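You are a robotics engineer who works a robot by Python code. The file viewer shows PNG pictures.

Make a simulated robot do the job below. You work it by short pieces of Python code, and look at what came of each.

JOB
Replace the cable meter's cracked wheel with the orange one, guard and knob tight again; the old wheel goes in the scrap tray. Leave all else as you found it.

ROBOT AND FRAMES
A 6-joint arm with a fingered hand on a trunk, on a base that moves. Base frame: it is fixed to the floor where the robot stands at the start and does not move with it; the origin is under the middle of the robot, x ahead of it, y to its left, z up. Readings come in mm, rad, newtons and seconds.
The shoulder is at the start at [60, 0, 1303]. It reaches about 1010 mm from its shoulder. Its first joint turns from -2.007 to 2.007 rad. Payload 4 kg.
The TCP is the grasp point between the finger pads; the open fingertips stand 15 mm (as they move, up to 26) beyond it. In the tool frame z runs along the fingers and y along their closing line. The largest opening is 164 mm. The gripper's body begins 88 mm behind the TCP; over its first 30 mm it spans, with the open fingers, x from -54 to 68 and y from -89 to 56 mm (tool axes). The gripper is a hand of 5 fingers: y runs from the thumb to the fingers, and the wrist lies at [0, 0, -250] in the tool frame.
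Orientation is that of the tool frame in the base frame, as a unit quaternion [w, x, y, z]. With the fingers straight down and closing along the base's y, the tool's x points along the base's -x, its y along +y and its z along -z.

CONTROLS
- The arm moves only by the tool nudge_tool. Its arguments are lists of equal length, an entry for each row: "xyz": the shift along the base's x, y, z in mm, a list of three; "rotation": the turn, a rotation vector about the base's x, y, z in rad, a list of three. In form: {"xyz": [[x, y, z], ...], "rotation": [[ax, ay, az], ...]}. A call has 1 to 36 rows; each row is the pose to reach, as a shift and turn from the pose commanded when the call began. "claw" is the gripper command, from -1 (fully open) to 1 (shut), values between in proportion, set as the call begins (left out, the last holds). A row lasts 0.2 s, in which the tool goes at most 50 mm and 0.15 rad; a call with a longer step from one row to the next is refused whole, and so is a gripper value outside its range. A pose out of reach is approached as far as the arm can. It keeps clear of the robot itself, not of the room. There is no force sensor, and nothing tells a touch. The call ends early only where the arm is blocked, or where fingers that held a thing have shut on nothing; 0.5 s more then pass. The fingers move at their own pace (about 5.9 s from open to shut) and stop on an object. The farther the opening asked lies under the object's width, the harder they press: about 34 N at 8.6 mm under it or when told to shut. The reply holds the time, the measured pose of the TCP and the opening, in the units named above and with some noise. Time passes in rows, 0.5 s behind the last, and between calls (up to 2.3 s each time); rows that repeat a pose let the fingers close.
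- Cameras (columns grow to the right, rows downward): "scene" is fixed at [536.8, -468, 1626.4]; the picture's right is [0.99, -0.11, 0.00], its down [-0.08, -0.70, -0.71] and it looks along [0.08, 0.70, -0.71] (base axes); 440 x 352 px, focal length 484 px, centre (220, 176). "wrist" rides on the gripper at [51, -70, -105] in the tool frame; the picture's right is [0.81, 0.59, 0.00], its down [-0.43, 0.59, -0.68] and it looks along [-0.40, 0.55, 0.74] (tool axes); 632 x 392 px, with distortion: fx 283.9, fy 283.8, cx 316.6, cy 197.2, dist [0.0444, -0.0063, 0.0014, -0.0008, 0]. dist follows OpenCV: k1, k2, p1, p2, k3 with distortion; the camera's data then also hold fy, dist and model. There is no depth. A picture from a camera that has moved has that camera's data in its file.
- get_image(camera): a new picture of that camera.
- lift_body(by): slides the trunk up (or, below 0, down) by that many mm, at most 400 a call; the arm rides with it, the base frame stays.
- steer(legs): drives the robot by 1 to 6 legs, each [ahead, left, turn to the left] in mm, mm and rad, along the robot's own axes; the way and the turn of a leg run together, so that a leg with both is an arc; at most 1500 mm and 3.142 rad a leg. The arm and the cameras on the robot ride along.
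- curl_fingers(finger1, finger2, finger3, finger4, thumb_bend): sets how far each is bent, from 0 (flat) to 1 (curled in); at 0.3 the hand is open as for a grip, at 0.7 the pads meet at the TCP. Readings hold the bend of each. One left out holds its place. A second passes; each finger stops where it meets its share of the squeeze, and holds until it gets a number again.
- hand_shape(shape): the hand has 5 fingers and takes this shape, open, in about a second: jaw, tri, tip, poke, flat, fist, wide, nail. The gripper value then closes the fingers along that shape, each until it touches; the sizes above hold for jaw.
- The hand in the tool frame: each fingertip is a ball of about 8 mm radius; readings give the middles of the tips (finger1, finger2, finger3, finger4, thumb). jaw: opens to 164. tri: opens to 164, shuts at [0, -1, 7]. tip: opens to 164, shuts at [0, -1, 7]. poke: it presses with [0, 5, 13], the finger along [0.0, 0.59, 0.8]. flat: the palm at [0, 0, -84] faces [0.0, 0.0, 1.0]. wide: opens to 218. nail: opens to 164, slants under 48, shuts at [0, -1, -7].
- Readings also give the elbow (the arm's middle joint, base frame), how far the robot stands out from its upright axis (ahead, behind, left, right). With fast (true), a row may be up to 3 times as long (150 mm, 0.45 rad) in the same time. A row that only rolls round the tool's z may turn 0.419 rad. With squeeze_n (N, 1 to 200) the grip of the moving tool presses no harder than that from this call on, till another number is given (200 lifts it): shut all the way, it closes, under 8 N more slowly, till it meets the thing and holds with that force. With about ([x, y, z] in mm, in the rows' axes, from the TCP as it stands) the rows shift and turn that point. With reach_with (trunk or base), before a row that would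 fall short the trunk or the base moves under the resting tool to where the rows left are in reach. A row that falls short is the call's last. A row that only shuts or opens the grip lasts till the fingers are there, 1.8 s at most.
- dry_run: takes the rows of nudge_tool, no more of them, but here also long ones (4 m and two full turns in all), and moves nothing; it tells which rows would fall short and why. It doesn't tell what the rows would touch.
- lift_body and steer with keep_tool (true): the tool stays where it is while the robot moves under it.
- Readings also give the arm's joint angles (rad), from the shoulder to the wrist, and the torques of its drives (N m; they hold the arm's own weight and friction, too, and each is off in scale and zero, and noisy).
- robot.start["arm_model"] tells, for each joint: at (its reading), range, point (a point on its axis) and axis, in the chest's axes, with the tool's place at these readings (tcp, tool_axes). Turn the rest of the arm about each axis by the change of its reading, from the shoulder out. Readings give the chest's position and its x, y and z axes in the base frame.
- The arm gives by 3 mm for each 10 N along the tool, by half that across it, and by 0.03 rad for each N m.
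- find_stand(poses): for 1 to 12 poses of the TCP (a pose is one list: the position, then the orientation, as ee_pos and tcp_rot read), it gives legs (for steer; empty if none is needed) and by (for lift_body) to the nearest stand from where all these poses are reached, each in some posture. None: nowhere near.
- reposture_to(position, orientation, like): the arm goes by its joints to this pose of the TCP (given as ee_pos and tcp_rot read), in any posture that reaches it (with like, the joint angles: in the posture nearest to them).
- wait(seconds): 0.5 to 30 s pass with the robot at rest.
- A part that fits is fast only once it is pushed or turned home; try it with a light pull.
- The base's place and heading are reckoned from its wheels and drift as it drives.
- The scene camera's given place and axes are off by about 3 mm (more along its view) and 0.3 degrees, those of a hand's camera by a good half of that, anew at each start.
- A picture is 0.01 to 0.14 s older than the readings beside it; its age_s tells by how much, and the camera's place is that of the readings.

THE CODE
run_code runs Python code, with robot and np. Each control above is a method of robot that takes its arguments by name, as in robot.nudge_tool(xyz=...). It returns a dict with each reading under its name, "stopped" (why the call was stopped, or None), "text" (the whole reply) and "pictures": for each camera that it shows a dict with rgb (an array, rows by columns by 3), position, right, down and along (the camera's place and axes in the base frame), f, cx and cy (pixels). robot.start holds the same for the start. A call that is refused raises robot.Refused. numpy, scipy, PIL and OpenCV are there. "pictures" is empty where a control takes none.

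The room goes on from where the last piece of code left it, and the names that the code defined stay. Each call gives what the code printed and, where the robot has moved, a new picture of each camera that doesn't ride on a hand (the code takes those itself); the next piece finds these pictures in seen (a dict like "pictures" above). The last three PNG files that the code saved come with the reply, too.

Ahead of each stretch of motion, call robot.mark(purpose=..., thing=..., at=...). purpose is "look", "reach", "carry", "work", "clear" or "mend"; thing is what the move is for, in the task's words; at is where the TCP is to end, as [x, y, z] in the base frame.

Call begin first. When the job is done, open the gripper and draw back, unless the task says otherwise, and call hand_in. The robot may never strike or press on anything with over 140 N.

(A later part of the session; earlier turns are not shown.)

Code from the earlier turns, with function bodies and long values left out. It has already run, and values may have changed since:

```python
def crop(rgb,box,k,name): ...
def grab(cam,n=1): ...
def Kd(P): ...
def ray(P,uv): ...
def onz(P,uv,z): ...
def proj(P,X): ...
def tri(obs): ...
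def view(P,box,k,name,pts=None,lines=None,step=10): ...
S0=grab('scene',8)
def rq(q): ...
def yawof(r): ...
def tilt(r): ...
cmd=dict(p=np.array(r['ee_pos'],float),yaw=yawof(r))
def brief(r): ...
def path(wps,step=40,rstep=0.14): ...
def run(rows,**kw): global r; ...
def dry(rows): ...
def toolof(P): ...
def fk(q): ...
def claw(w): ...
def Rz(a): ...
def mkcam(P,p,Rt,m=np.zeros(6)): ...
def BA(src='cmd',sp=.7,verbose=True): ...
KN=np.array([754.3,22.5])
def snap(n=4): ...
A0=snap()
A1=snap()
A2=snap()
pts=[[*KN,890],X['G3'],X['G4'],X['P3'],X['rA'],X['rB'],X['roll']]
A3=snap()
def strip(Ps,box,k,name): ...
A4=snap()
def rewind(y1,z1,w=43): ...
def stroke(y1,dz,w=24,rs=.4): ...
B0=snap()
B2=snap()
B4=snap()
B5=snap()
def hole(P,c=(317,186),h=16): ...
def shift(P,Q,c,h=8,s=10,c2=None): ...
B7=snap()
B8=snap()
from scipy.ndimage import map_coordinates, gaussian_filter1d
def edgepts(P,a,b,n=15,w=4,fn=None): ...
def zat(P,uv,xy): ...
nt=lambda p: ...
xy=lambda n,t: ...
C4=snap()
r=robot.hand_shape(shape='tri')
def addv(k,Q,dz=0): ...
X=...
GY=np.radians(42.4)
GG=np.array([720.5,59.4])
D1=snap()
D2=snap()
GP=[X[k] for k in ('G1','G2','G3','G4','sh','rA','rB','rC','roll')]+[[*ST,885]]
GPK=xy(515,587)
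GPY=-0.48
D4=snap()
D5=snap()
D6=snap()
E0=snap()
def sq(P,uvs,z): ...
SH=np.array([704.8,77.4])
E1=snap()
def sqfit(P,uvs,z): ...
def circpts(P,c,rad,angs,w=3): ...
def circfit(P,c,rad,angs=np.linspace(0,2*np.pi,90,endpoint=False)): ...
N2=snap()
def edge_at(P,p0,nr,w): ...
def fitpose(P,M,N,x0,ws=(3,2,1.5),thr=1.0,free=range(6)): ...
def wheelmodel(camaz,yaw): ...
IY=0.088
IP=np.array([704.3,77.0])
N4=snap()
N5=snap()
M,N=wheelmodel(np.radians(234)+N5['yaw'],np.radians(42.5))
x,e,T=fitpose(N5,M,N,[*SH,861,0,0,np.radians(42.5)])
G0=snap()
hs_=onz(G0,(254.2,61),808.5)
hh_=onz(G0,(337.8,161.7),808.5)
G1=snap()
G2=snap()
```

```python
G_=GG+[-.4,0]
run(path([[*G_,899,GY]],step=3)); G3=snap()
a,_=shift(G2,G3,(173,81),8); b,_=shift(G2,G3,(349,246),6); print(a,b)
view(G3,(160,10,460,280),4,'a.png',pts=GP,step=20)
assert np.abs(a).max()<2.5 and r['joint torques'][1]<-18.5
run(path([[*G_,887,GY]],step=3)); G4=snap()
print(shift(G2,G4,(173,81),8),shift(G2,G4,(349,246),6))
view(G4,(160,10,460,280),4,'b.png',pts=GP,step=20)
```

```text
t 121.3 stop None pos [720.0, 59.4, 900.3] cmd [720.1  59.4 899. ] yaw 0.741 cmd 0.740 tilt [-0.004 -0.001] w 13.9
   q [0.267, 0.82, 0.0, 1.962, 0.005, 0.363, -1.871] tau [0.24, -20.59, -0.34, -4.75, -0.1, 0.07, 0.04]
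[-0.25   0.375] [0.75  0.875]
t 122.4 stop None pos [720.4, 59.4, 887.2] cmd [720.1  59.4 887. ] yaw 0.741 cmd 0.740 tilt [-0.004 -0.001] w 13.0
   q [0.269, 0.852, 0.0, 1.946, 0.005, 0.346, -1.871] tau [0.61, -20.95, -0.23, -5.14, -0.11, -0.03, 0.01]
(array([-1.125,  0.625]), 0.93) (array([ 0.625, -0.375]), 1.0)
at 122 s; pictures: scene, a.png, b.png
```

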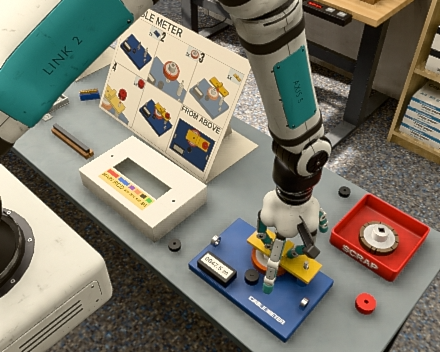

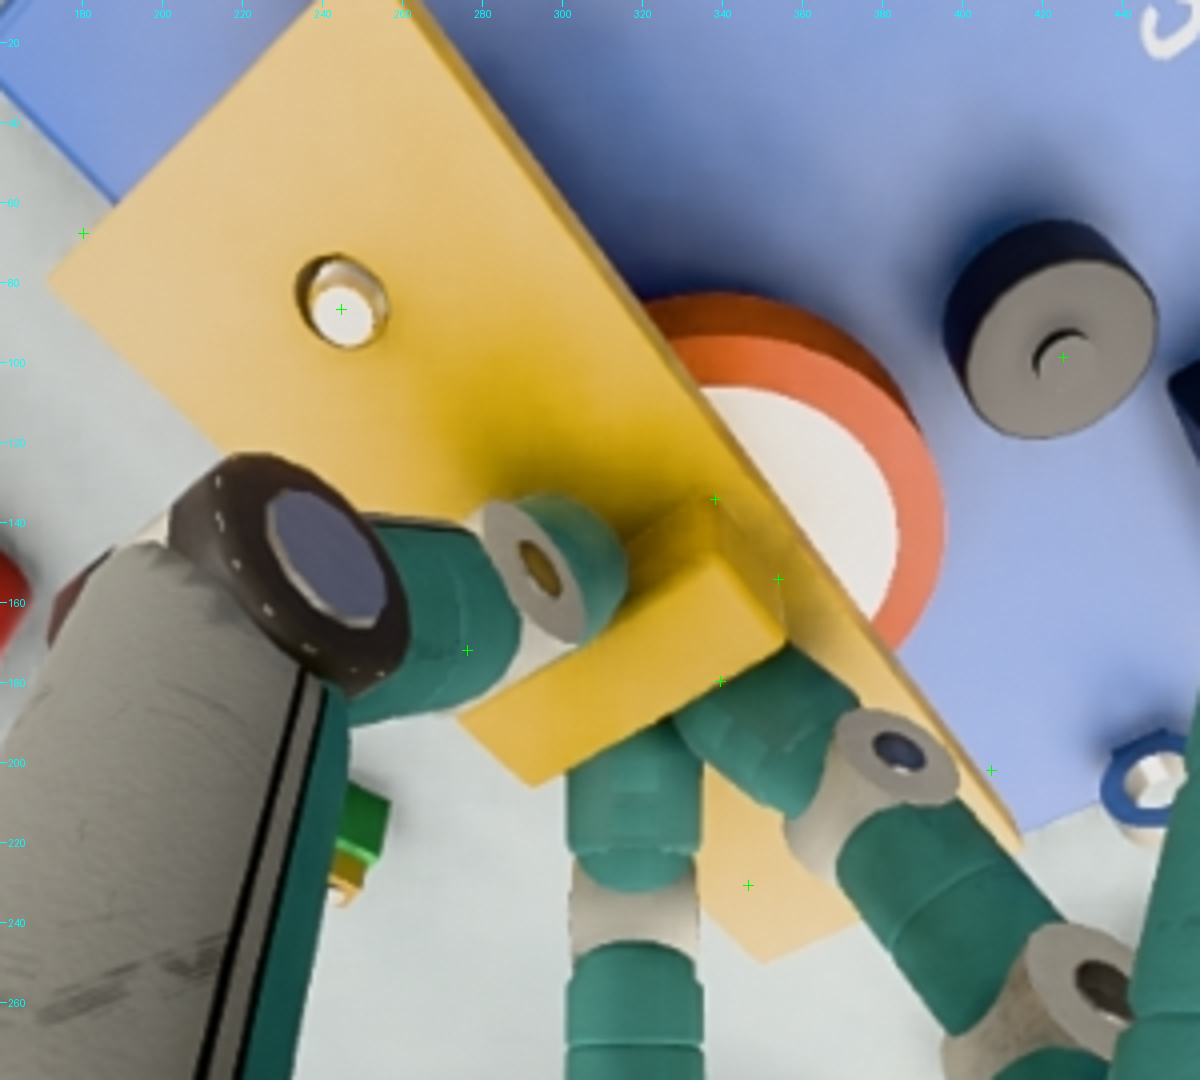

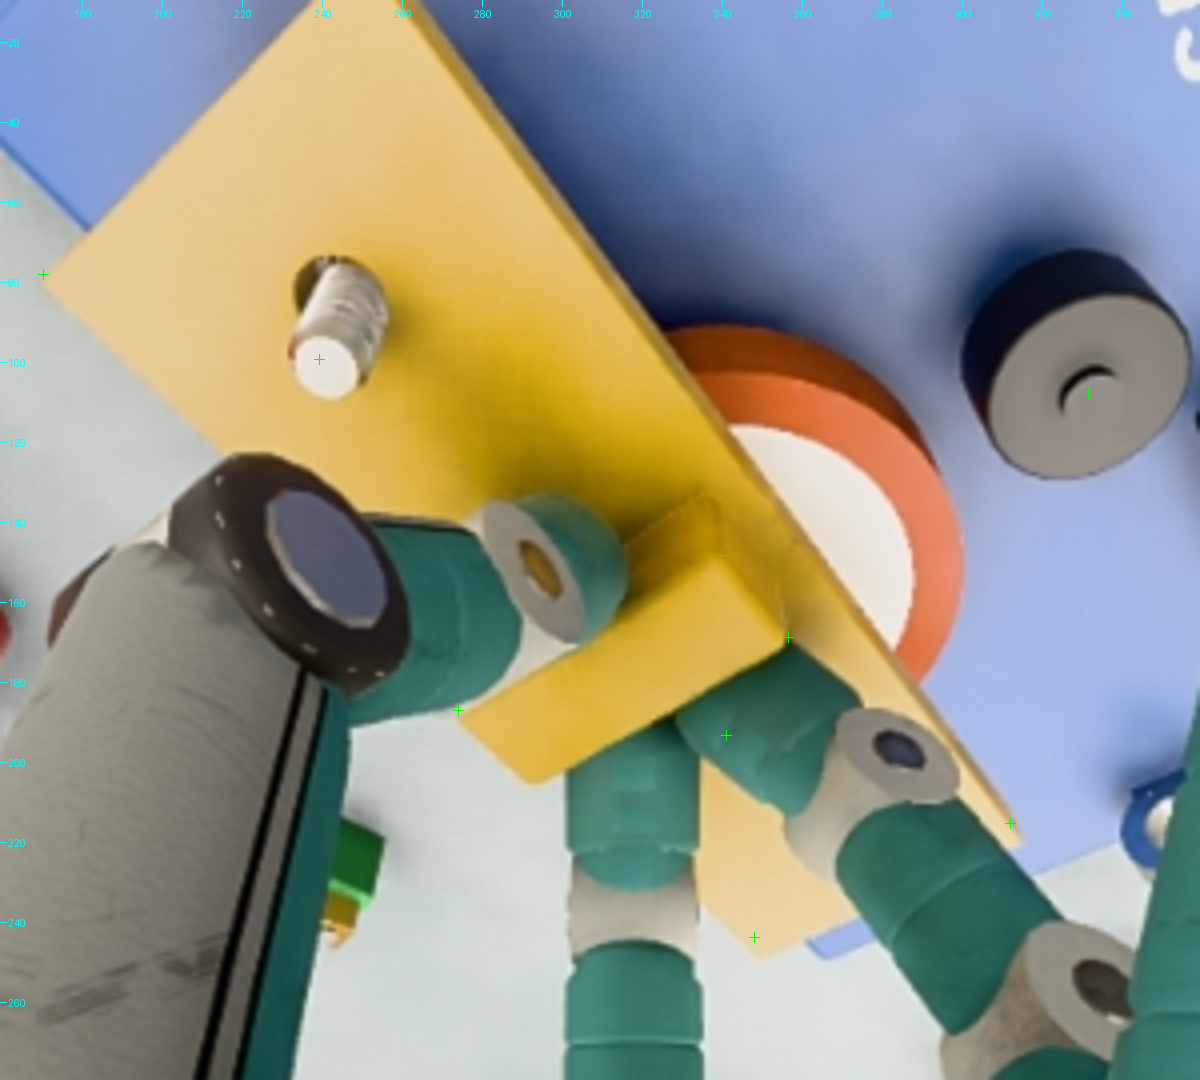

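```python
run([[*G_,884.3,GY]])
robot.mark(purpose='clear',thing='guard',at=[*G_,906])
run([[*G_,884.3,GY]]+path([[*G_,906,GY]],step=11).tolist(),claw=claw(29)); G5=snap()
strip([D1,G5],(225,45,365,200),4.5,'a.png')
for c in [(250,82),(200,68),(339,171),(347,220),(420,90)]: print(c,shift(D1,G5,c,8))
```

```text
t 122.9 stop None pos [720.2, 59.8, 885.0] cmd [720.1  59.4 884.3] yaw 0.741 cmd 0.740 tilt [-0.004 -0.001] w 12.9
   q [0.269, 0.857, 0.0, 1.943, 0.003, 0.342, -1.869] tau [0.84, -19.56, -0.5, -4.92, -0.31, -0.22, 0.07]
t 124.8 stop None pos [719.4, 61.1, 906.4] cmd [720.1  59.4 906. ] yaw 0.741 cmd 0.740 tilt [-0.002 -0.001] w 29.5
   q [0.267, 0.803, 0.0, 1.967, 0.003, 0.374, -1.869] tau [0.73, -18.65, -0.37, -4.99, -0.03, 0.17, 0.03]
(250, 82) (array([-0.25, -1.75]), 0.98)
(200, 68) (array([-3.125, -2.   ]), 0.97)
(339, 171) (array([ 0.125, -1.625]), 0.92)
(347, 220) (array([ 0.625, -1.125]), 0.99)
(420, 90) (array([ 1.   , -1.875]), 0.99)
at 125 s; pictures: scene, a.png
```

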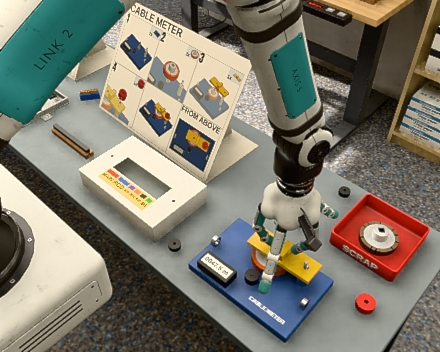

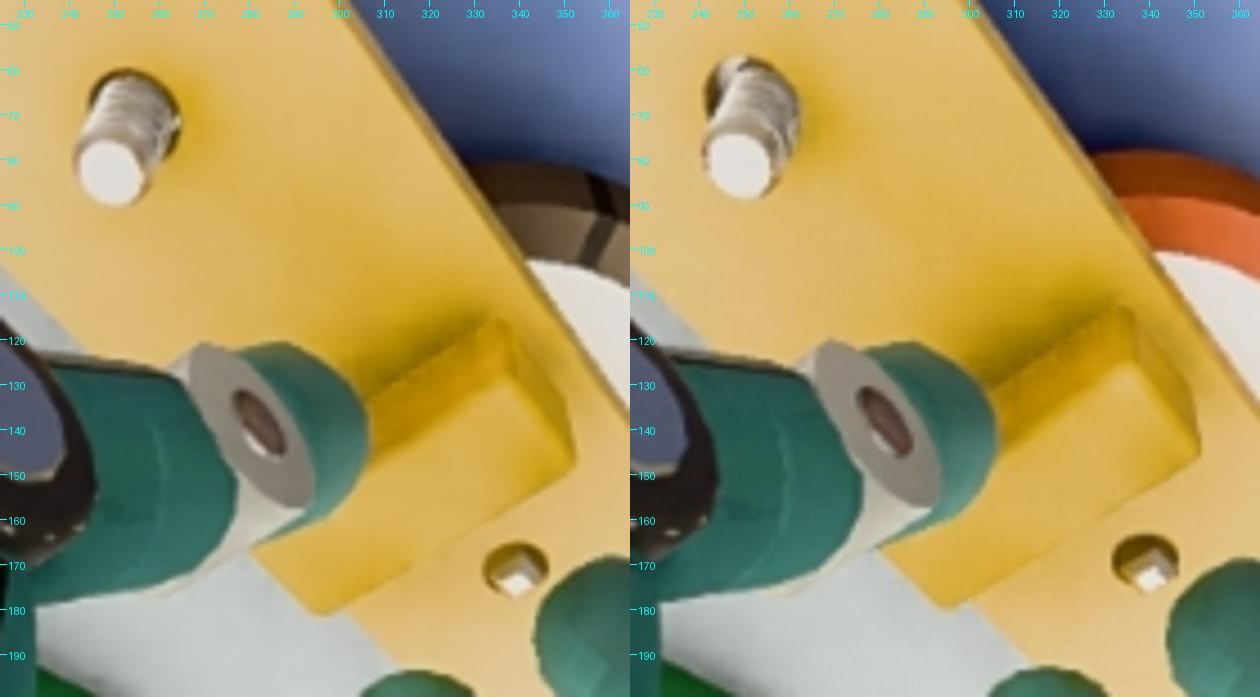

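```python
print(tri([(C4,(315,117.6)),(D5,(351.5,294.3)),(G0,(347.7,262.6)),(D6,(346.3,246.2))]))
KY=1.2; K2=np.array([863.5,-31.5])
robot.mark(purpose='reach',thing='knob',at=[*K2,819])
run(path([[*(G_*.92+K2*.08),922,GY+.05],[*(G_*.2+K2*.8),920,KY-.1],[*K2,900,KY]]),claw=claw(75))
r=robot.hand_shape(shape='jaw'); K0=snap()
run(path([[*K2,862,KY]],step=2.7),claw=claw(47)); K1=snap()
view(K0,(0,0,632,392),2,'a.png',step=40,pts=[[*K2,821]])
view(K1,(230,60,410,220),6,'b.png',pts=[[*K2,821]])
```

```text
(array([863.833, -30.74 , 819.619]), [1.14, 0.25, 0.84, 0.46])
t 126.7 stop None pos [863.5, -30.6, 900.6] cmd [863.5 -31.5 900. ] yaw 1.201 cmd 1.200 tilt [0. 0.] w 75.3
   q [0.518, 0.984, 0.0, 1.569, 0.0, 0.588, -2.58] tau [0.9, -22.87, -0.55, -6.37, -0.05, 0.01, 0.03]
t 131.2 stop None pos [864.0, -31.9, 861.2] cmd [863.5 -31.5 862. ] yaw 1.197 cmd 1.200 tilt [-0.002 -0.001] w 46.1
   q [0.52, 1.072, 0.0, 1.52, 0.0, 0.552, -2.578] tau [0.76, -24.08, -0.4, -6.21, -0.12, -0.05, 0.04]
at 131 s; pictures: scene, a.png, b.png
```

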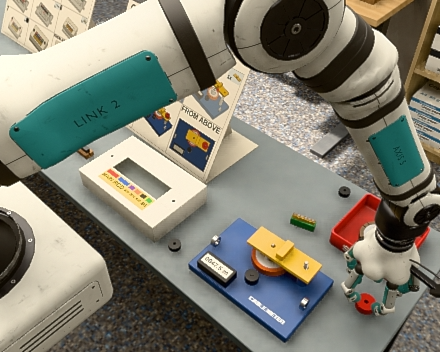

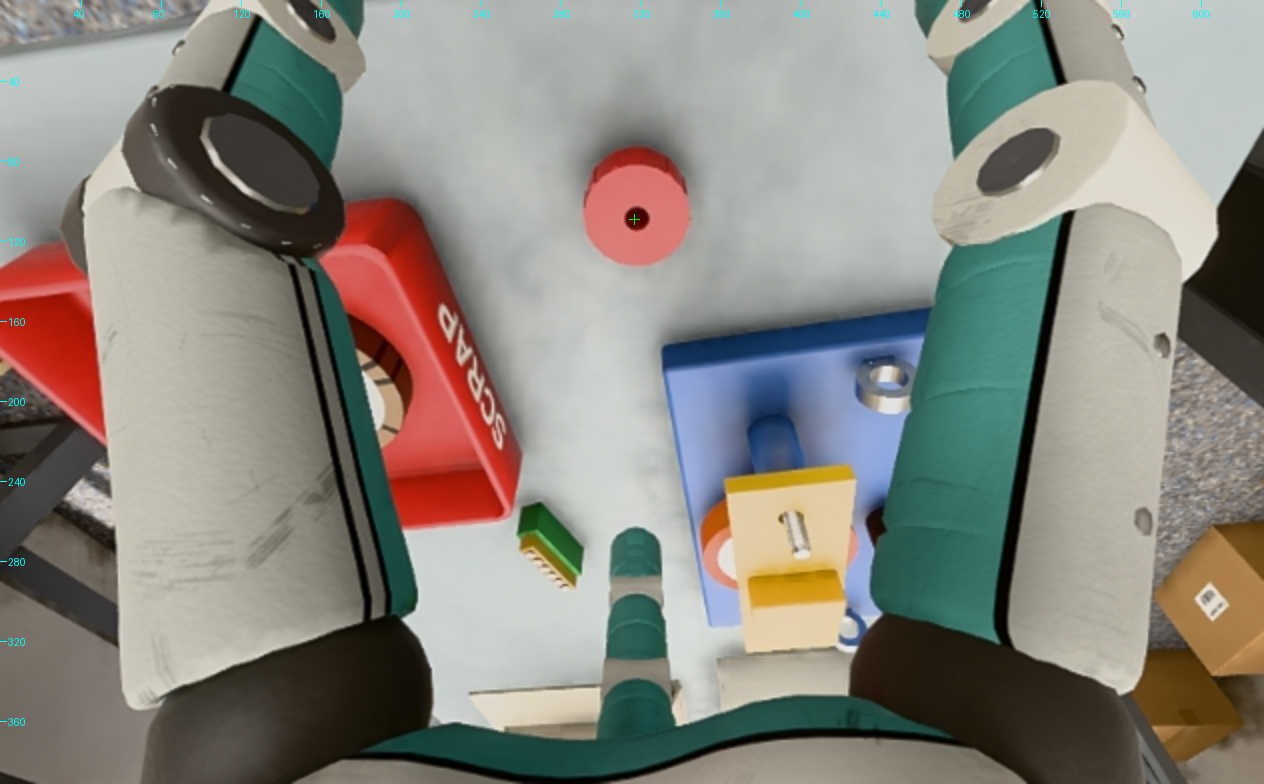

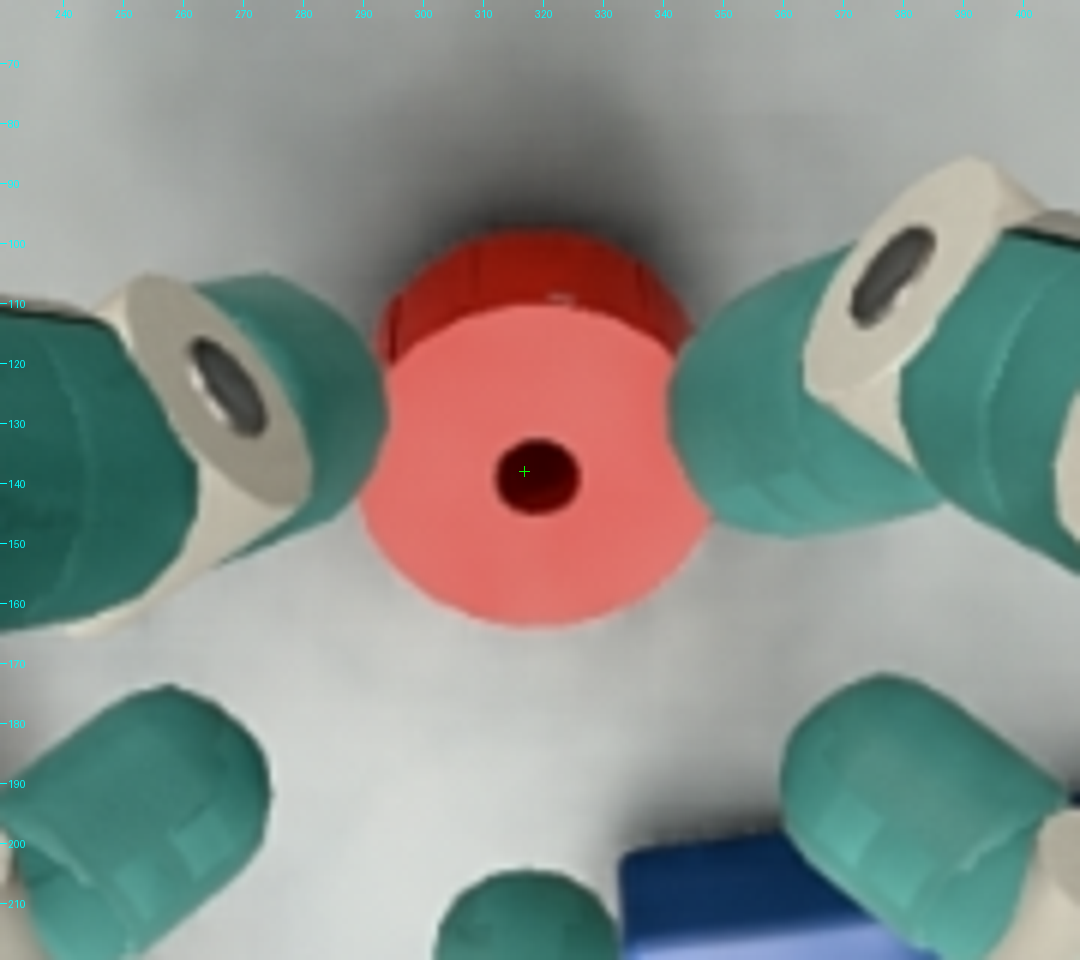

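```python
k_=onz(K1,(319,138.9),821); print(k_); K2=k_[:2]
run(path([[*K2,828,KY,12],[*K2,819.3,KY,5]]),claw=claw(45)); K3=snap(); print(hole(K3))
run([[*K2,819.3,KY]],claw=claw(24),squeeze_n=24); print(r['fingertips'])
robot.mark(purpose='carry',thing='knob',at=[*KN,892])
run(path([[*K2,835,KY,8],[*K2,885,KY+.1,25],[*(K2*.85+KN*.15),915,KY+.2],[*(K2*.1+KN*.9),920,1.6],[*KN,916,1.65],[*KN,908,1.65]])); K4=snap(); print(hole(K4))
view(K4,(180,0,460,280),4,'a.png',pts=pts,step=20)
```

```text
[862.208 -31.726 821.   ]
t 132.6 stop None pos [864.1, -31.8, 819.3] cmd [862.2 -31.7 819.3] yaw 1.197 cmd 1.200 tilt [-0.002 -0.001] w 44.8
   q [0.522, 1.171, 0.0, 1.459, 0.0, 0.513, -2.58] tau [0.82, -24.43, -0.33, -5.82, -0.1, -0.02, 0.01]
(array([318.147, 185.477]), array([12.997, 16.851]))
t 133.9 stop None pos [864.1, -31.9, 819.4] cmd [862.2 -31.7 819.3] yaw 1.197 cmd 1.200 tilt [-0.002 -0.001] w 31.7
   q [0.522, 1.171, 0.0, 1.459, 0.0, 0.513, -2.58] tau [0.42, -24.13, -0.3, -5.87, -0.07, 0.04, 0.01]
[[19.3, -8.0, 5.3], [12.6, 18.2, 6.2], [-11.2, 19.4, 6.1], [-20.8, -6.3, 5.4], [0.3, -21.9, 5.7]]
t 136.3 stop None pos [754.9, 24.4, 907.9] cmd [754.3  22.5 908. ] yaw 1.646 cmd 1.650 tilt [-0.003 -0.006] w 31.8
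   q [0.365, 0.822, 0.0, 1.908, -0.007, 0.414, -2.864] tau [0.82, -20.28, -0.38, -5.31, -0.04, -0.01, 0.0]
(array([316.484, 187.567]), array([12.657, 17.107]))
at 136 s; pictures: scene, a.png
```

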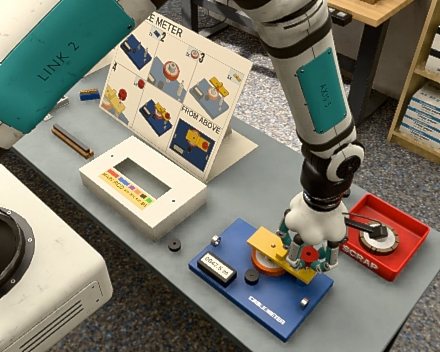

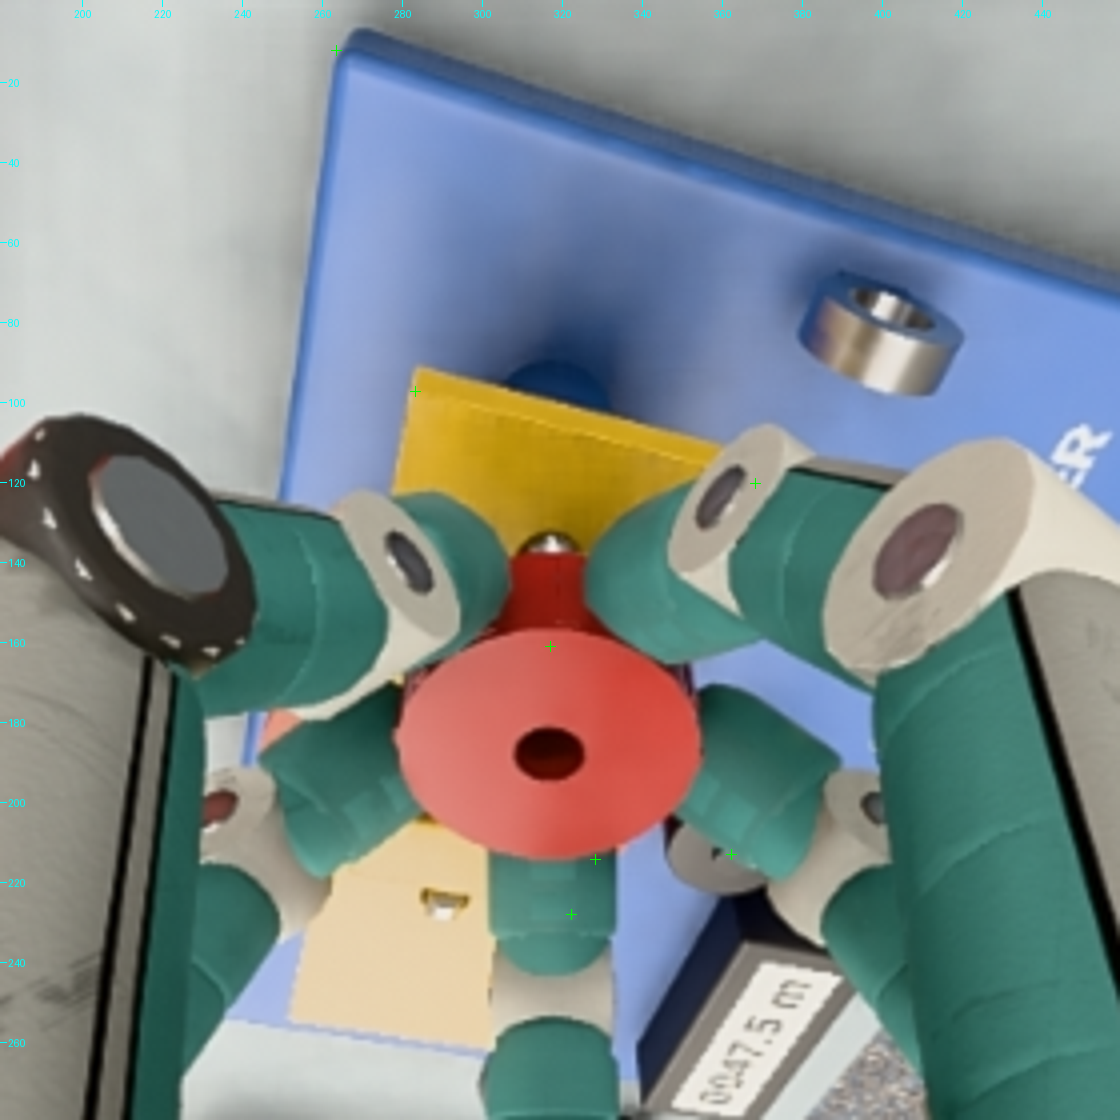

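```python
for ref,dz in ((B8,0),(A4,-3)):
    Rf=dict(ref); Rf['position']=ref['position']+[0,0,dz]
    for nm,Xp in [('shaft',X['sh']),('eye',onz(B8,(404,88),835)),('P3',X['P3'])]:
        a=np.round(proj(Rf,Xp)[0]).astype(int); b=np.round(proj(K4,Xp)[0]).astype(int)
        if nm=='P3': a[1]+=4;b[1]+=4
        d,q=shift(Rf,K4,a,7 if nm!='eye' else 20,s=5,c2=b); print(nm,q,(onz(K4,a+d,Xp[2])-onz(Rf,a,Xp[2]))[:2])
    print('knob',onz(K4,hole(K4)[0],908+3)[:2]-onz(Rf,hole(ref)[0],ref['cmd'][2]+dz+3)[:2])
```

```text
shaft 0.81 [-0.449 -1.418]
eye 0.95 [-0.943 -0.868]
P3 0.99 [-0.772 -0.523]
knob [0.557 0.43 ]
shaft 0.51 [ 0.158 -1.96 ]
eye 0.9 [-0.766 -1.483]
P3 0.99 [-0.301 -1.23 ]
knob [ 0.078 -0.211]
at 136 s; pictures: none, as the robot has not moved
```

```python
def kerr(K):
    out=[]
    for nm,Xp in [('shaft',X['sh']),('eye',onz(B8,(404,88),835)),('P3',X['P3'])]:
        a=np.round(proj(B8,Xp)[0]).astype(int); b=np.round(proj(K,Xp)[0]).astype(int)
        if nm=='P3': a[1]+=4;b[1]+=4
        d,q=shift(B8,K,a,7 if nm!='eye' else 20,s=5,c2=b); out.append((onz(K,a+d,Xp[2])-onz(B8,a,Xp[2]))[:2])
    k=onz(K,hole(K)[0],K['cmd'][2]+3)[:2]-onz(B8,hole(B8)[0],B8['cmd'][2]+3)[:2]
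    return np.array(out)-k
KI=KN+[-.8,-1.1]
run(path([[*KI,904.5,1.65]],step=2)); K5=snap(); print(kerr(K5))
```

```text
t 136.9 stop None pos [753.6, 22.0, 905.1] cmd [753.5  21.4 904.5] yaw 1.646 cmd 1.650 tilt [-0.004 -0.004] w 31.8
   q [0.367, 0.827, 0.0, 1.909, -0.005, 0.407, -2.866] tau [0.87, -19.69, -0.3, -4.76, -0.14, -0.03, 0.0]
[[ 0.115 -0.909]
 [-0.502  0.103]
 [-0.766  0.177]]
at 137 s; pictures: scene
```

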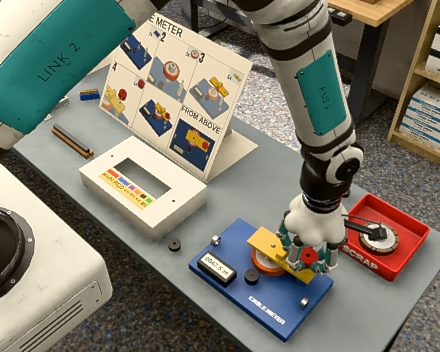

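```python
KI=KI+[-.2,0]
run(path([[*KI,890,1.65]],step=2.5)); K6=snap(); print(hole(K6),toolof(K6['raw'])[0],shift(A4,K6,(285,249),7,s=14),shift(A4,K6,(406,96),20,s=14),shift(A4,B5,(406,96),20,s=14))
view(K6,(180,0,460,280),4,'a.png',pts=pts,step=20)
```

```text
t 138.2 stop None pos [754.6, 22.5, 890.8] cmd [753.3  21.4 890. ] yaw 1.646 cmd 1.650 tilt [-0.001 -0.004] w 31.7
   q [0.368, 0.86, 0.0, 1.897, -0.003, 0.384, -2.869] tau [2.49, -17.52, -0.3, -3.02, -0.39, 0.6, -0.01]
(array([316.027, 187.35 ]), array([12.568, 17.1  ])) [753.407  21.547 891.534] (array([ 1.125, -4.75 ]), 0.72) (array([-1.875, -3.5  ]), 0.95) (array([-0.625, -3.875]), 0.95)
at 138 s; pictures: scene, a.png
```

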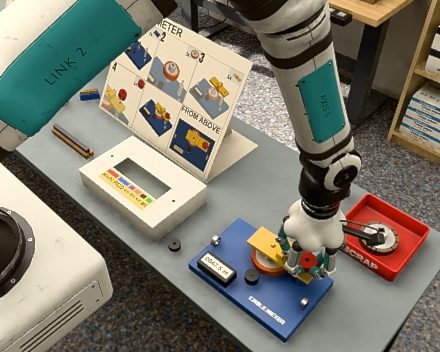

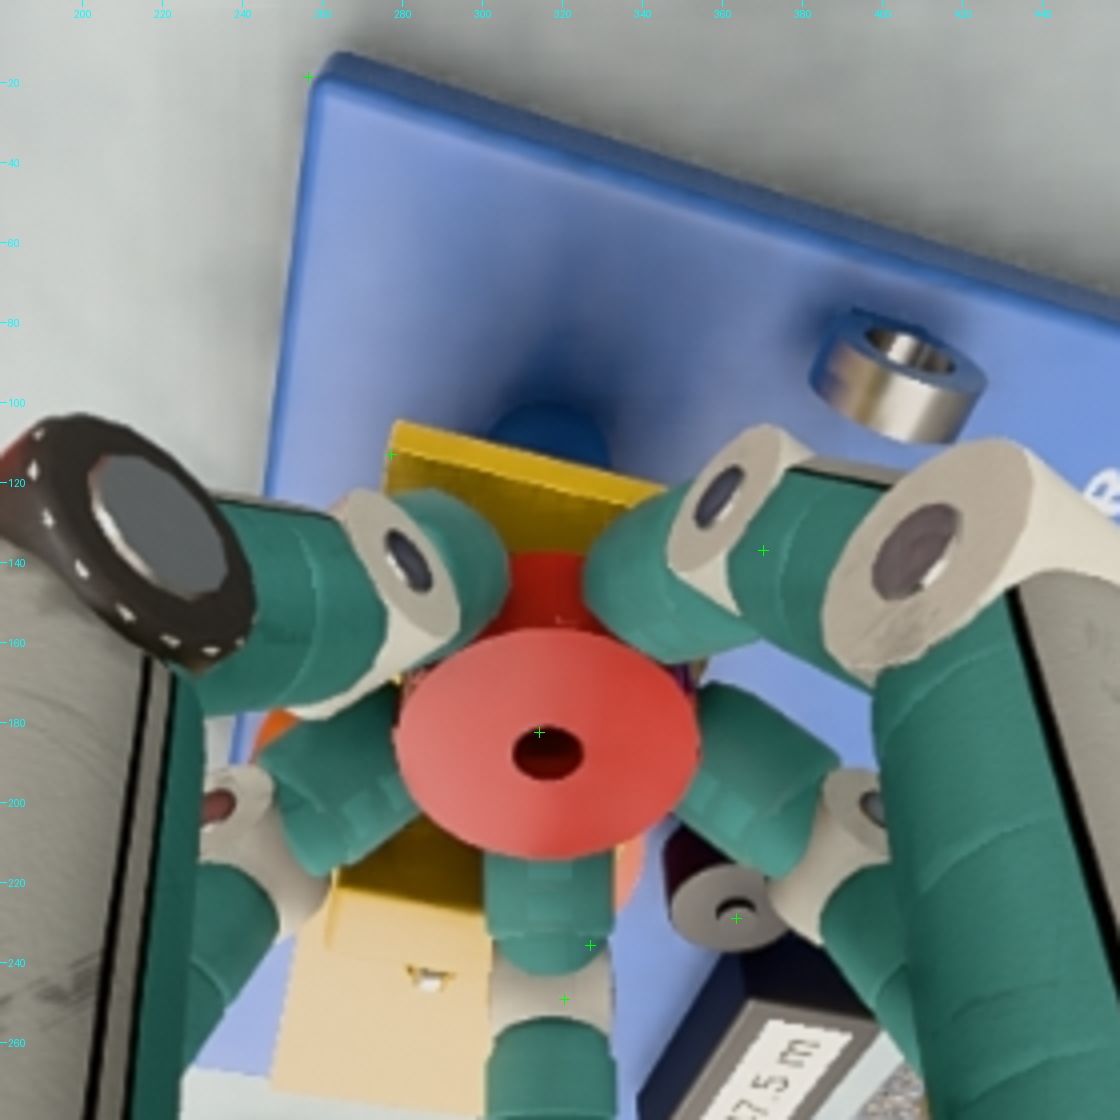

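```python
robot.mark(purpose='work',thing='knob',at=[*KN,887])
KT=np.array([754.2,22.3])
rows=[[*KT,889.3,a] for a in np.linspace(1.51,-4.1,17)]
run(rows); T1=snap()
def rise(P):
    d,q=shift(A0,P,(365,222),12); h=hole(P)[0]-hole(A0)[0]; d2,q2=shift(A0,P,(295,262),8)
    print('hole',h,'label',d,q,'display',d2,q2,'rib',shift(A0,P,(271,243),7))
for P in (B0,B2,B4,B7,T1): rise(P)
view(T1,(180,0,460,280),4,'a.png',pts=pts,step=20)
```

```text
t 142.1 stop None pos [756.2, 22.5, 890.0] cmd [754.2  22.3 889.3] yaw -4.100 cmd -4.100 tilt [-0.003 -0.001] w 31.8
   q [0.368, 0.866, 0.0, 1.892, 0.005, 0.386, 2.869] tau [-0.13, -20.94, -0.37, -5.91, 0.02, -0.4, 0.09]
hole [-0.558 -1.787] label [-0.5 -2.5] 0.91 display [ 0.125 -2.375] 0.99 rib (array([ 0.5, -3. ]), 0.99)
hole [-0.786 -0.005] label [ 0.125 -2.375] 0.92 display [-0.375 -2.5  ] 0.97 rib (array([ 0.   , -3.125]), 1.0)
hole [ 0.597 -0.564] label [-0.125 -3.25 ] 0.9 display [ 0.625 -3.375] 0.99 rib (array([ 0.875, -4.625]), 0.99)
hole [0.732 1.187] label [ 0.25 -3.5 ] 0.9 display [ 0.375 -3.75 ] 0.96 rib (array([ 1.5  , -5.125]), 0.99)
hole [-0.695  2.658] label [-7.125  2.   ] 0.84 display [-0.375 -2.25 ] 0.96 rib (array([ 1.125, -3.625]), 0.99)
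at 142 s; pictures: scene, a.png
```

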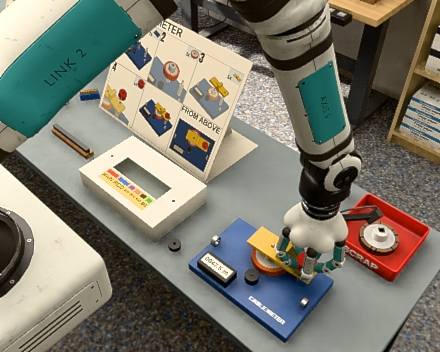

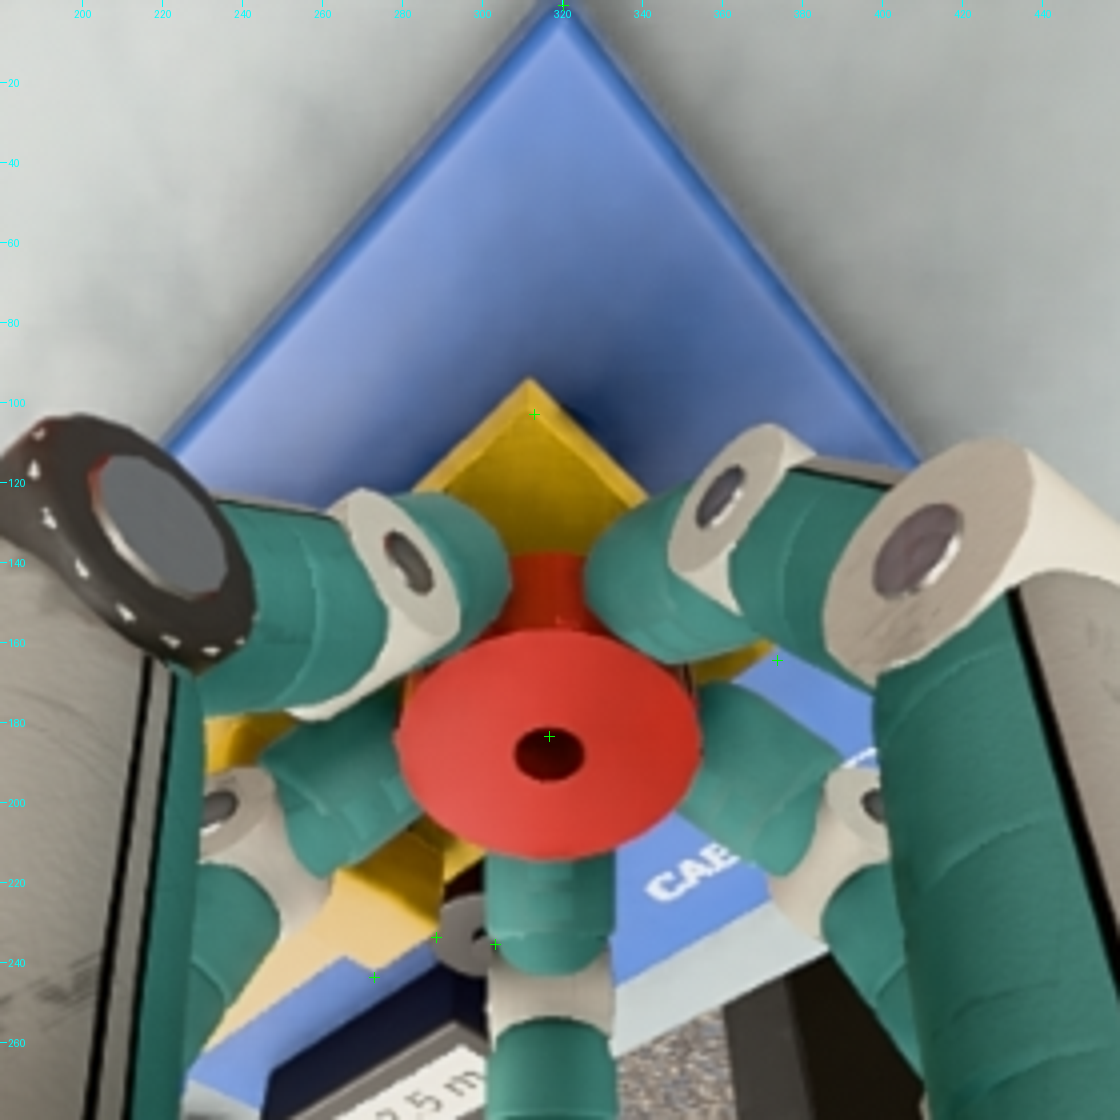

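```python
rewind(1.65,891); T2=snap()
stroke(-4.1,-2.5); T3=snap(); rise(T3)
assert abs(r['joint torques'][6])<.2
rewind(1.65,890); T4=snap()
stroke(-4.1,-2.5); T5=snap(); rise(T5)
strip([A0,B0,B2,T3,T5],(302,172,333,202),8,'a.png')
```

```text
t 146.7 stop None pos [754.1, 22.9, 891.4] cmd [754.2  22.3 891. ] yaw 1.657 cmd 1.650 tilt [-0.003 -0.003] w 43.5
   q [0.367, 0.864, 0.0, 1.892, -0.002, 0.387, -2.88] tau [0.14, -19.72, -0.26, -4.9, -0.14, 0.14, 0.03]
t 151.4 stop None pos [753.9, 22.7, 888.9] cmd [754.2  22.3 888.5] yaw -4.099 cmd -4.100 tilt [-0.004 -0.003] w 32.2
   q [0.367, 0.869, 0.0, 1.892, 0.0, 0.382, 2.873] tau [0.74, -20.03, -0.32, -4.12, -0.18, 0.52, 0.03]
hole [-0.265  3.522] label [-7.     3.125] 0.83 display [ 0.    -0.875] 0.98 rib (array([ 0.875, -1.375]), 0.99)
t 156.1 stop None pos [755.1, 23.6, 890.3] cmd [754.2  22.3 890. ] yaw 1.654 cmd 1.650 tilt [-0.001 -0.004] w 42.0
   q [0.365, 0.866, 0.0, 1.892, -0.007, 0.386, -2.871] tau [-0.45, -19.33, -0.45, -4.8, 0.04, 0.0, 0.09]
t 160.6 stop None pos [753.5, 23.7, 888.0] cmd [754.2  22.3 887.5] yaw -4.105 cmd -4.100 tilt [ 0.005 -0.003] w 29.5
   q [0.365, 0.869, 0.0, 1.895, -0.009, 0.372, 2.889] tau [0.14, -20.82, -0.23, -4.22, -0.2, 0.17, 0.07]
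hole [1.025 2.908] label [-5.625  4.75 ] 0.82 display [-0.25  1.5 ] 0.92 rib (array([2.125, 0.25 ]), 1.0)
at 161 s; pictures: scene, a.png
```

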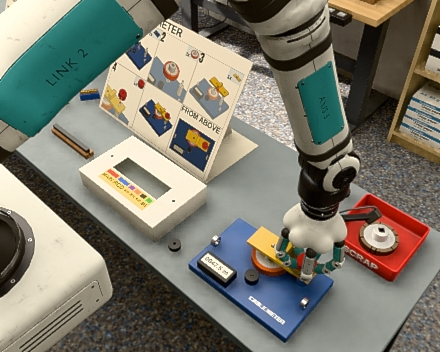

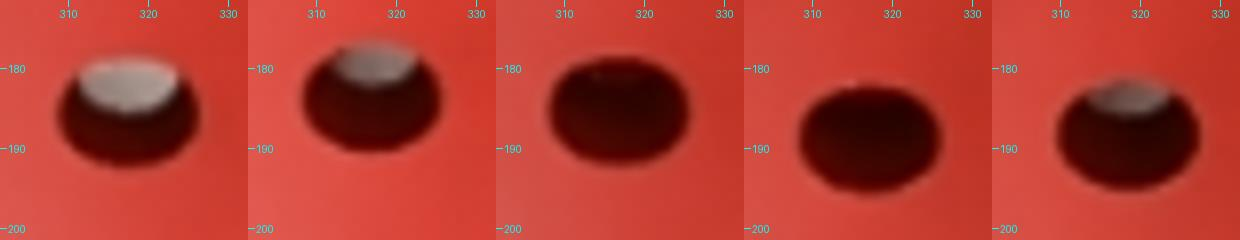

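```python
rewind(1.65,889.5); T6=snap()
stroke(-4.1,-2.5); T7=snap(); rise(T7)
def depth(P):
    c=hole(P)[0]; v=np.arange(-4,10,.05); im=P['rgb'].astype(float)
    pr=lambda k:np.mean([map_coordinates(im[...,k],[c[1]+v,np.full_like(v,c[0]+du)],order=3) for du in (-2,-1,0,1,2)],0)
    g=gaussian_filter1d(pr(1),8,order=1); e1=v[v<3][g[v<3].argmin()]
    g=gaussian_filter1d(pr(0),8,order=1); e2=v[v>4][g[v>4].argmax()]
    return round(e2-e1,2)
print('ref 0,0,.35,3.1,5.75,5.75:',[depth(P) for P in (A0,A1,A2,A3,A4,B0)],'now',[depth(P) for P in (T5,T6,T7)])
strip([A1,A3,A4,T6,T7],(302,172,333,202),8,'a.png')
```

```text
t 165.3 stop None pos [753.8, 22.1, 890.4] cmd [754.2  22.3 889.5] yaw 1.649 cmd 1.650 tilt [-0.001 -0.004] w 42.7
   q [0.367, 0.866, 0.0, 1.894, -0.007, 0.384, -2.869] tau [0.17, -20.75, -0.28, -4.64, -0.2, 0.22, 0.08]
t 169.9 stop None pos [754.0, 21.9, 888.0] cmd [754.2  22.3 887. ] yaw -4.099 cmd -4.100 tilt [ 0. -0.] w 31.6
   q [0.368, 0.871, 0.0, 1.89, 0.0, 0.38, 2.873] tau [0.87, -18.84, -0.38, -3.68, -0.03, 0.27, 0.05]
hole [-2.023  1.27 ] label [-7.875  4.125] 0.83 display [-0.75   0.125] 0.98 rib (array([-0.5  , -0.125]), 1.0)
ref 0,0,.35,3.1,5.75,5.75: [np.float64(6.95), np.float64(6.95), np.float64(7.1), np.float64(8.05), np.float64(8.8), np.float64(8.6)] now [np.float64(9.65), np.float64(8.85), np.float64(7.65)]
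at 170 s; pictures: scene, a.png
```

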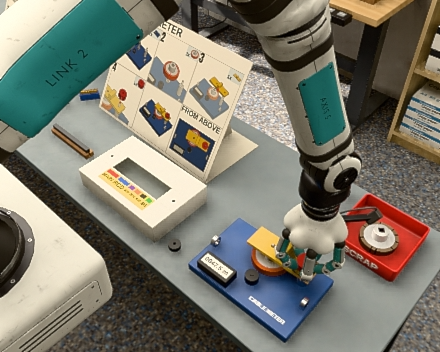

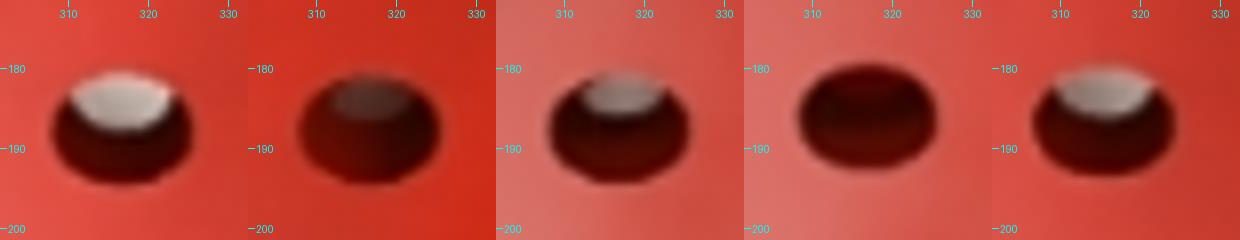

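```python
rewind(0.6,889); T8=snap()
run([[*KT,889,0.6],[*KT,887,0.47]]+[[*KT,887,a] for a in np.linspace(0.47,-1.35,6)[1:]],claw=claw(20),squeeze_n=34)
TS=[snap()]; print('depth',depth(TS[-1]))
while cmd['yaw']>-3.4 and abs(r['joint torques'][6])<.2:
    run([[*KT,887,cmd['yaw']-.25]]); TS.append(snap()); print('depth',depth(TS[-1]))
view(TS[-1],(180,0,460,280),4,'a.png',pts=pts,step=20)
```

```text
t 173.9 stop None pos [754.7, 23.0, 889.0] cmd [754.2  22.3 889. ] yaw 0.603 cmd 0.600 tilt [-0.007 -0.004] w 43.0
   q [0.365, 0.871, 0.0, 1.885, -0.005, 0.391, -1.822] tau [0.65, -20.41, 0.08, -4.79, -0.16, 0.04, 0.04]
t 176.6 stop None pos [753.7, 21.8, 886.8] cmd [754.2  22.3 887. ] yaw -1.353 cmd -1.350 tilt [-0.004 -0.002] w 28.9
   q [0.368, 0.873, 0.0, 1.888, 0.005, 0.384, 0.122] tau [1.42, -21.0, -0.38, -5.7, -0.12, -0.41, 0.02]
depth 7.55
t 177.3 stop None pos [753.6, 22.1, 886.8] cmd [754.2  22.3 887. ] yaw -1.605 cmd -1.600 tilt [-0.    -0.003] w 28.8
   q [0.367, 0.871, 0.0, 1.894, -0.005, 0.375, 0.38] tau [1.32, -21.05, -0.32, -5.57, -0.23, -0.39, 0.03]
depth 7.35
t 177.9 stop None pos [753.7, 22.3, 886.7] cmd [754.2  22.3 887. ] yaw -1.849 cmd -1.850 tilt [-0.002 -0.004] w 28.9
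   q [0.367, 0.873, 0.0, 1.89, -0.003, 0.38, 0.628] tau [1.33, -20.58, -0.37, -5.95, -0.17, -0.24, 0.08]
depth 7.0
t 178.5 stop None pos [753.8, 22.3, 886.7] cmd [754.2  22.3 887. ] yaw -2.094 cmd -2.100 tilt [-0.003  0.001] w 28.9
   q [0.368, 0.873, 0.0, 1.89, 0.01, 0.379, 0.857] tau [1.61, -21.35, -0.23, -5.85, -0.11, -0.37, 0.2]
depth 7.0
at 178 s; pictures: scene, a.png
```

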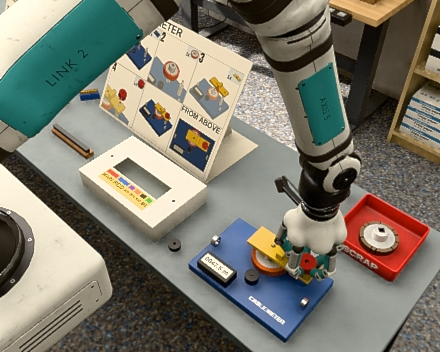

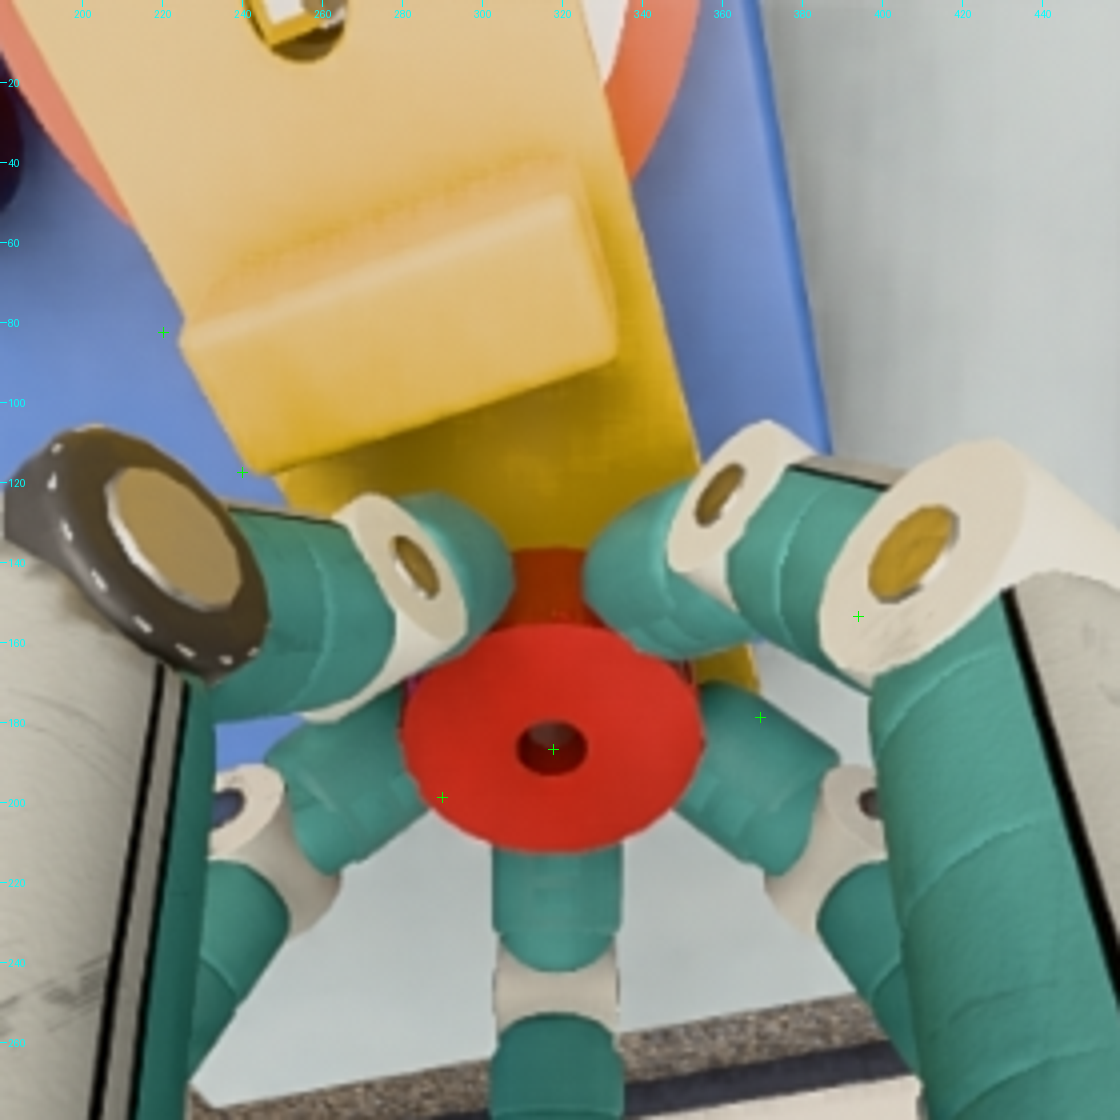

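```python
def meter():
    S=grab('scene',4); return S,[shift(S0,S,c,7,s=5) for c in [(192,264),(238,220),(284,338),(215,240)]]
run([[*KT,887,-2.22]]); TS.append(snap()); print('depth',depth(TS[-1]),meter()[1])
if abs(r['joint torques'][6])<.55:
    run([[*KT,887,-2.34]]); TS.append(snap()); print('depth',depth(TS[-1]),meter()[1])
strip(TS[-3:],(272,125,362,220),4.6,'a.png')
```

```text
t 179.1 stop None pos [753.8, 22.2, 886.7] cmd [754.2  22.3 887. ] yaw -2.214 cmd -2.220 tilt [0.004 0.   ] w 28.9
   q [0.367, 0.871, 0.0, 1.895, 0.0, 0.372, 0.99] tau [1.86, -20.83, -0.49, -6.15, 0.0, -0.38, 0.25]
depth 7.25 [(array([0., 0.]), 1.0), (array([0., 0.]), 1.0), (array([0., 0.]), 1.0), (array([0., 0.]), 0.99)]
t 179.7 stop None pos [753.9, 22.2, 886.7] cmd [754.2  22.3 887. ] yaw -2.333 cmd -2.340 tilt [-0.001 -0.003] w 28.8
   q [0.367, 0.873, 0.0, 1.89, 0.002, 0.38, 1.107] tau [1.33, -20.75, -0.18, -6.15, 0.05, -0.25, 0.29]
depth 7.05 [(array([0., 0.]), 1.0), (array([0., 0.]), 1.0), (array([0., 0.]), 1.0), (array([0., 0.]), 0.99)]
at 180 s; pictures: scene, a.png
```

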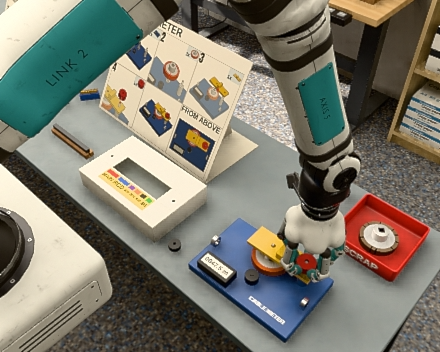

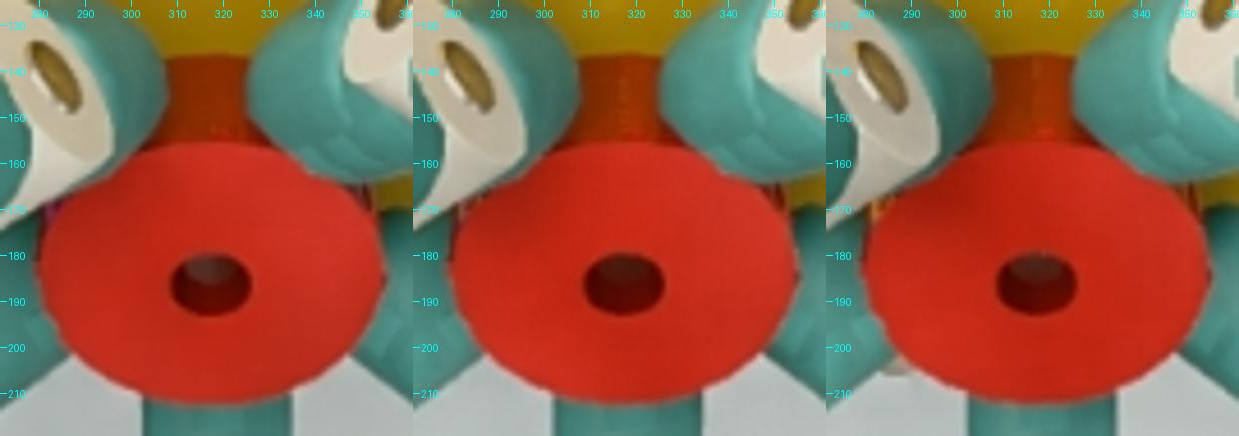

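```python
for i in range(3):
    run([[*KT,887,cmd['yaw']-.14]]); TS.append(snap()); m=meter()[1]; print('depth',depth(TS[-1]),m)
    if abs(r['joint torques'][6])>.5 or max(np.abs(a).max() for a,b in m)>.5: break
strip(TS[-3:],(272,125,362,220),4.6,'a.png')
```

```text
t 180.2 stop None pos [753.8, 22.2, 886.7] cmd [754.2  22.3 887. ] yaw -2.469 cmd -2.480 tilt [ 0.003 -0.003] w 28.8
   q [0.365, 0.871, 0.0, 1.894, -0.007, 0.372, 1.25] tau [1.47, -21.5, -0.32, -6.02, 0.06, -0.41, 0.33]
depth 6.85 [(array([0., 0.]), 1.0), (array([0., 0.]), 1.0), (array([0., 0.]), 1.0), (array([0., 0.]), 0.99)]
t 180.7 stop None pos [753.9, 22.1, 886.6] cmd [754.2  22.3 887. ] yaw -2.607 cmd -2.620 tilt [0. 0.] w 28.8
   q [0.367, 0.873, 0.0, 1.892, -0.003, 0.377, 1.386] tau [1.83, -20.98, -0.47, -6.37, 0.23, -0.34, 0.48]
depth 7.1 [(array([0., 0.]), 1.0), (array([0., 0.]), 1.0), (array([0., 0.]), 1.0), (array([0., 0.]), 0.99)]
t 181.3 stop None pos [753.8, 22.0, 886.6] cmd [754.2  22.3 887. ] yaw -2.747 cmd -2.760 tilt [-0.004 -0.003] w 28.8
   q [0.367, 0.873, 0.0, 1.89, 0.0, 0.38, 1.52] tau [1.49, -21.26, -0.01, -6.42, 0.19, -0.49, 0.55]
depth 7.05 [(array([0., 0.]), 1.0), (array([0., 0.]), 1.0), (array([0., 0.]), 1.0), (array([0., 0.]), 0.99)]
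at 181 s; pictures: scene, a.png
```

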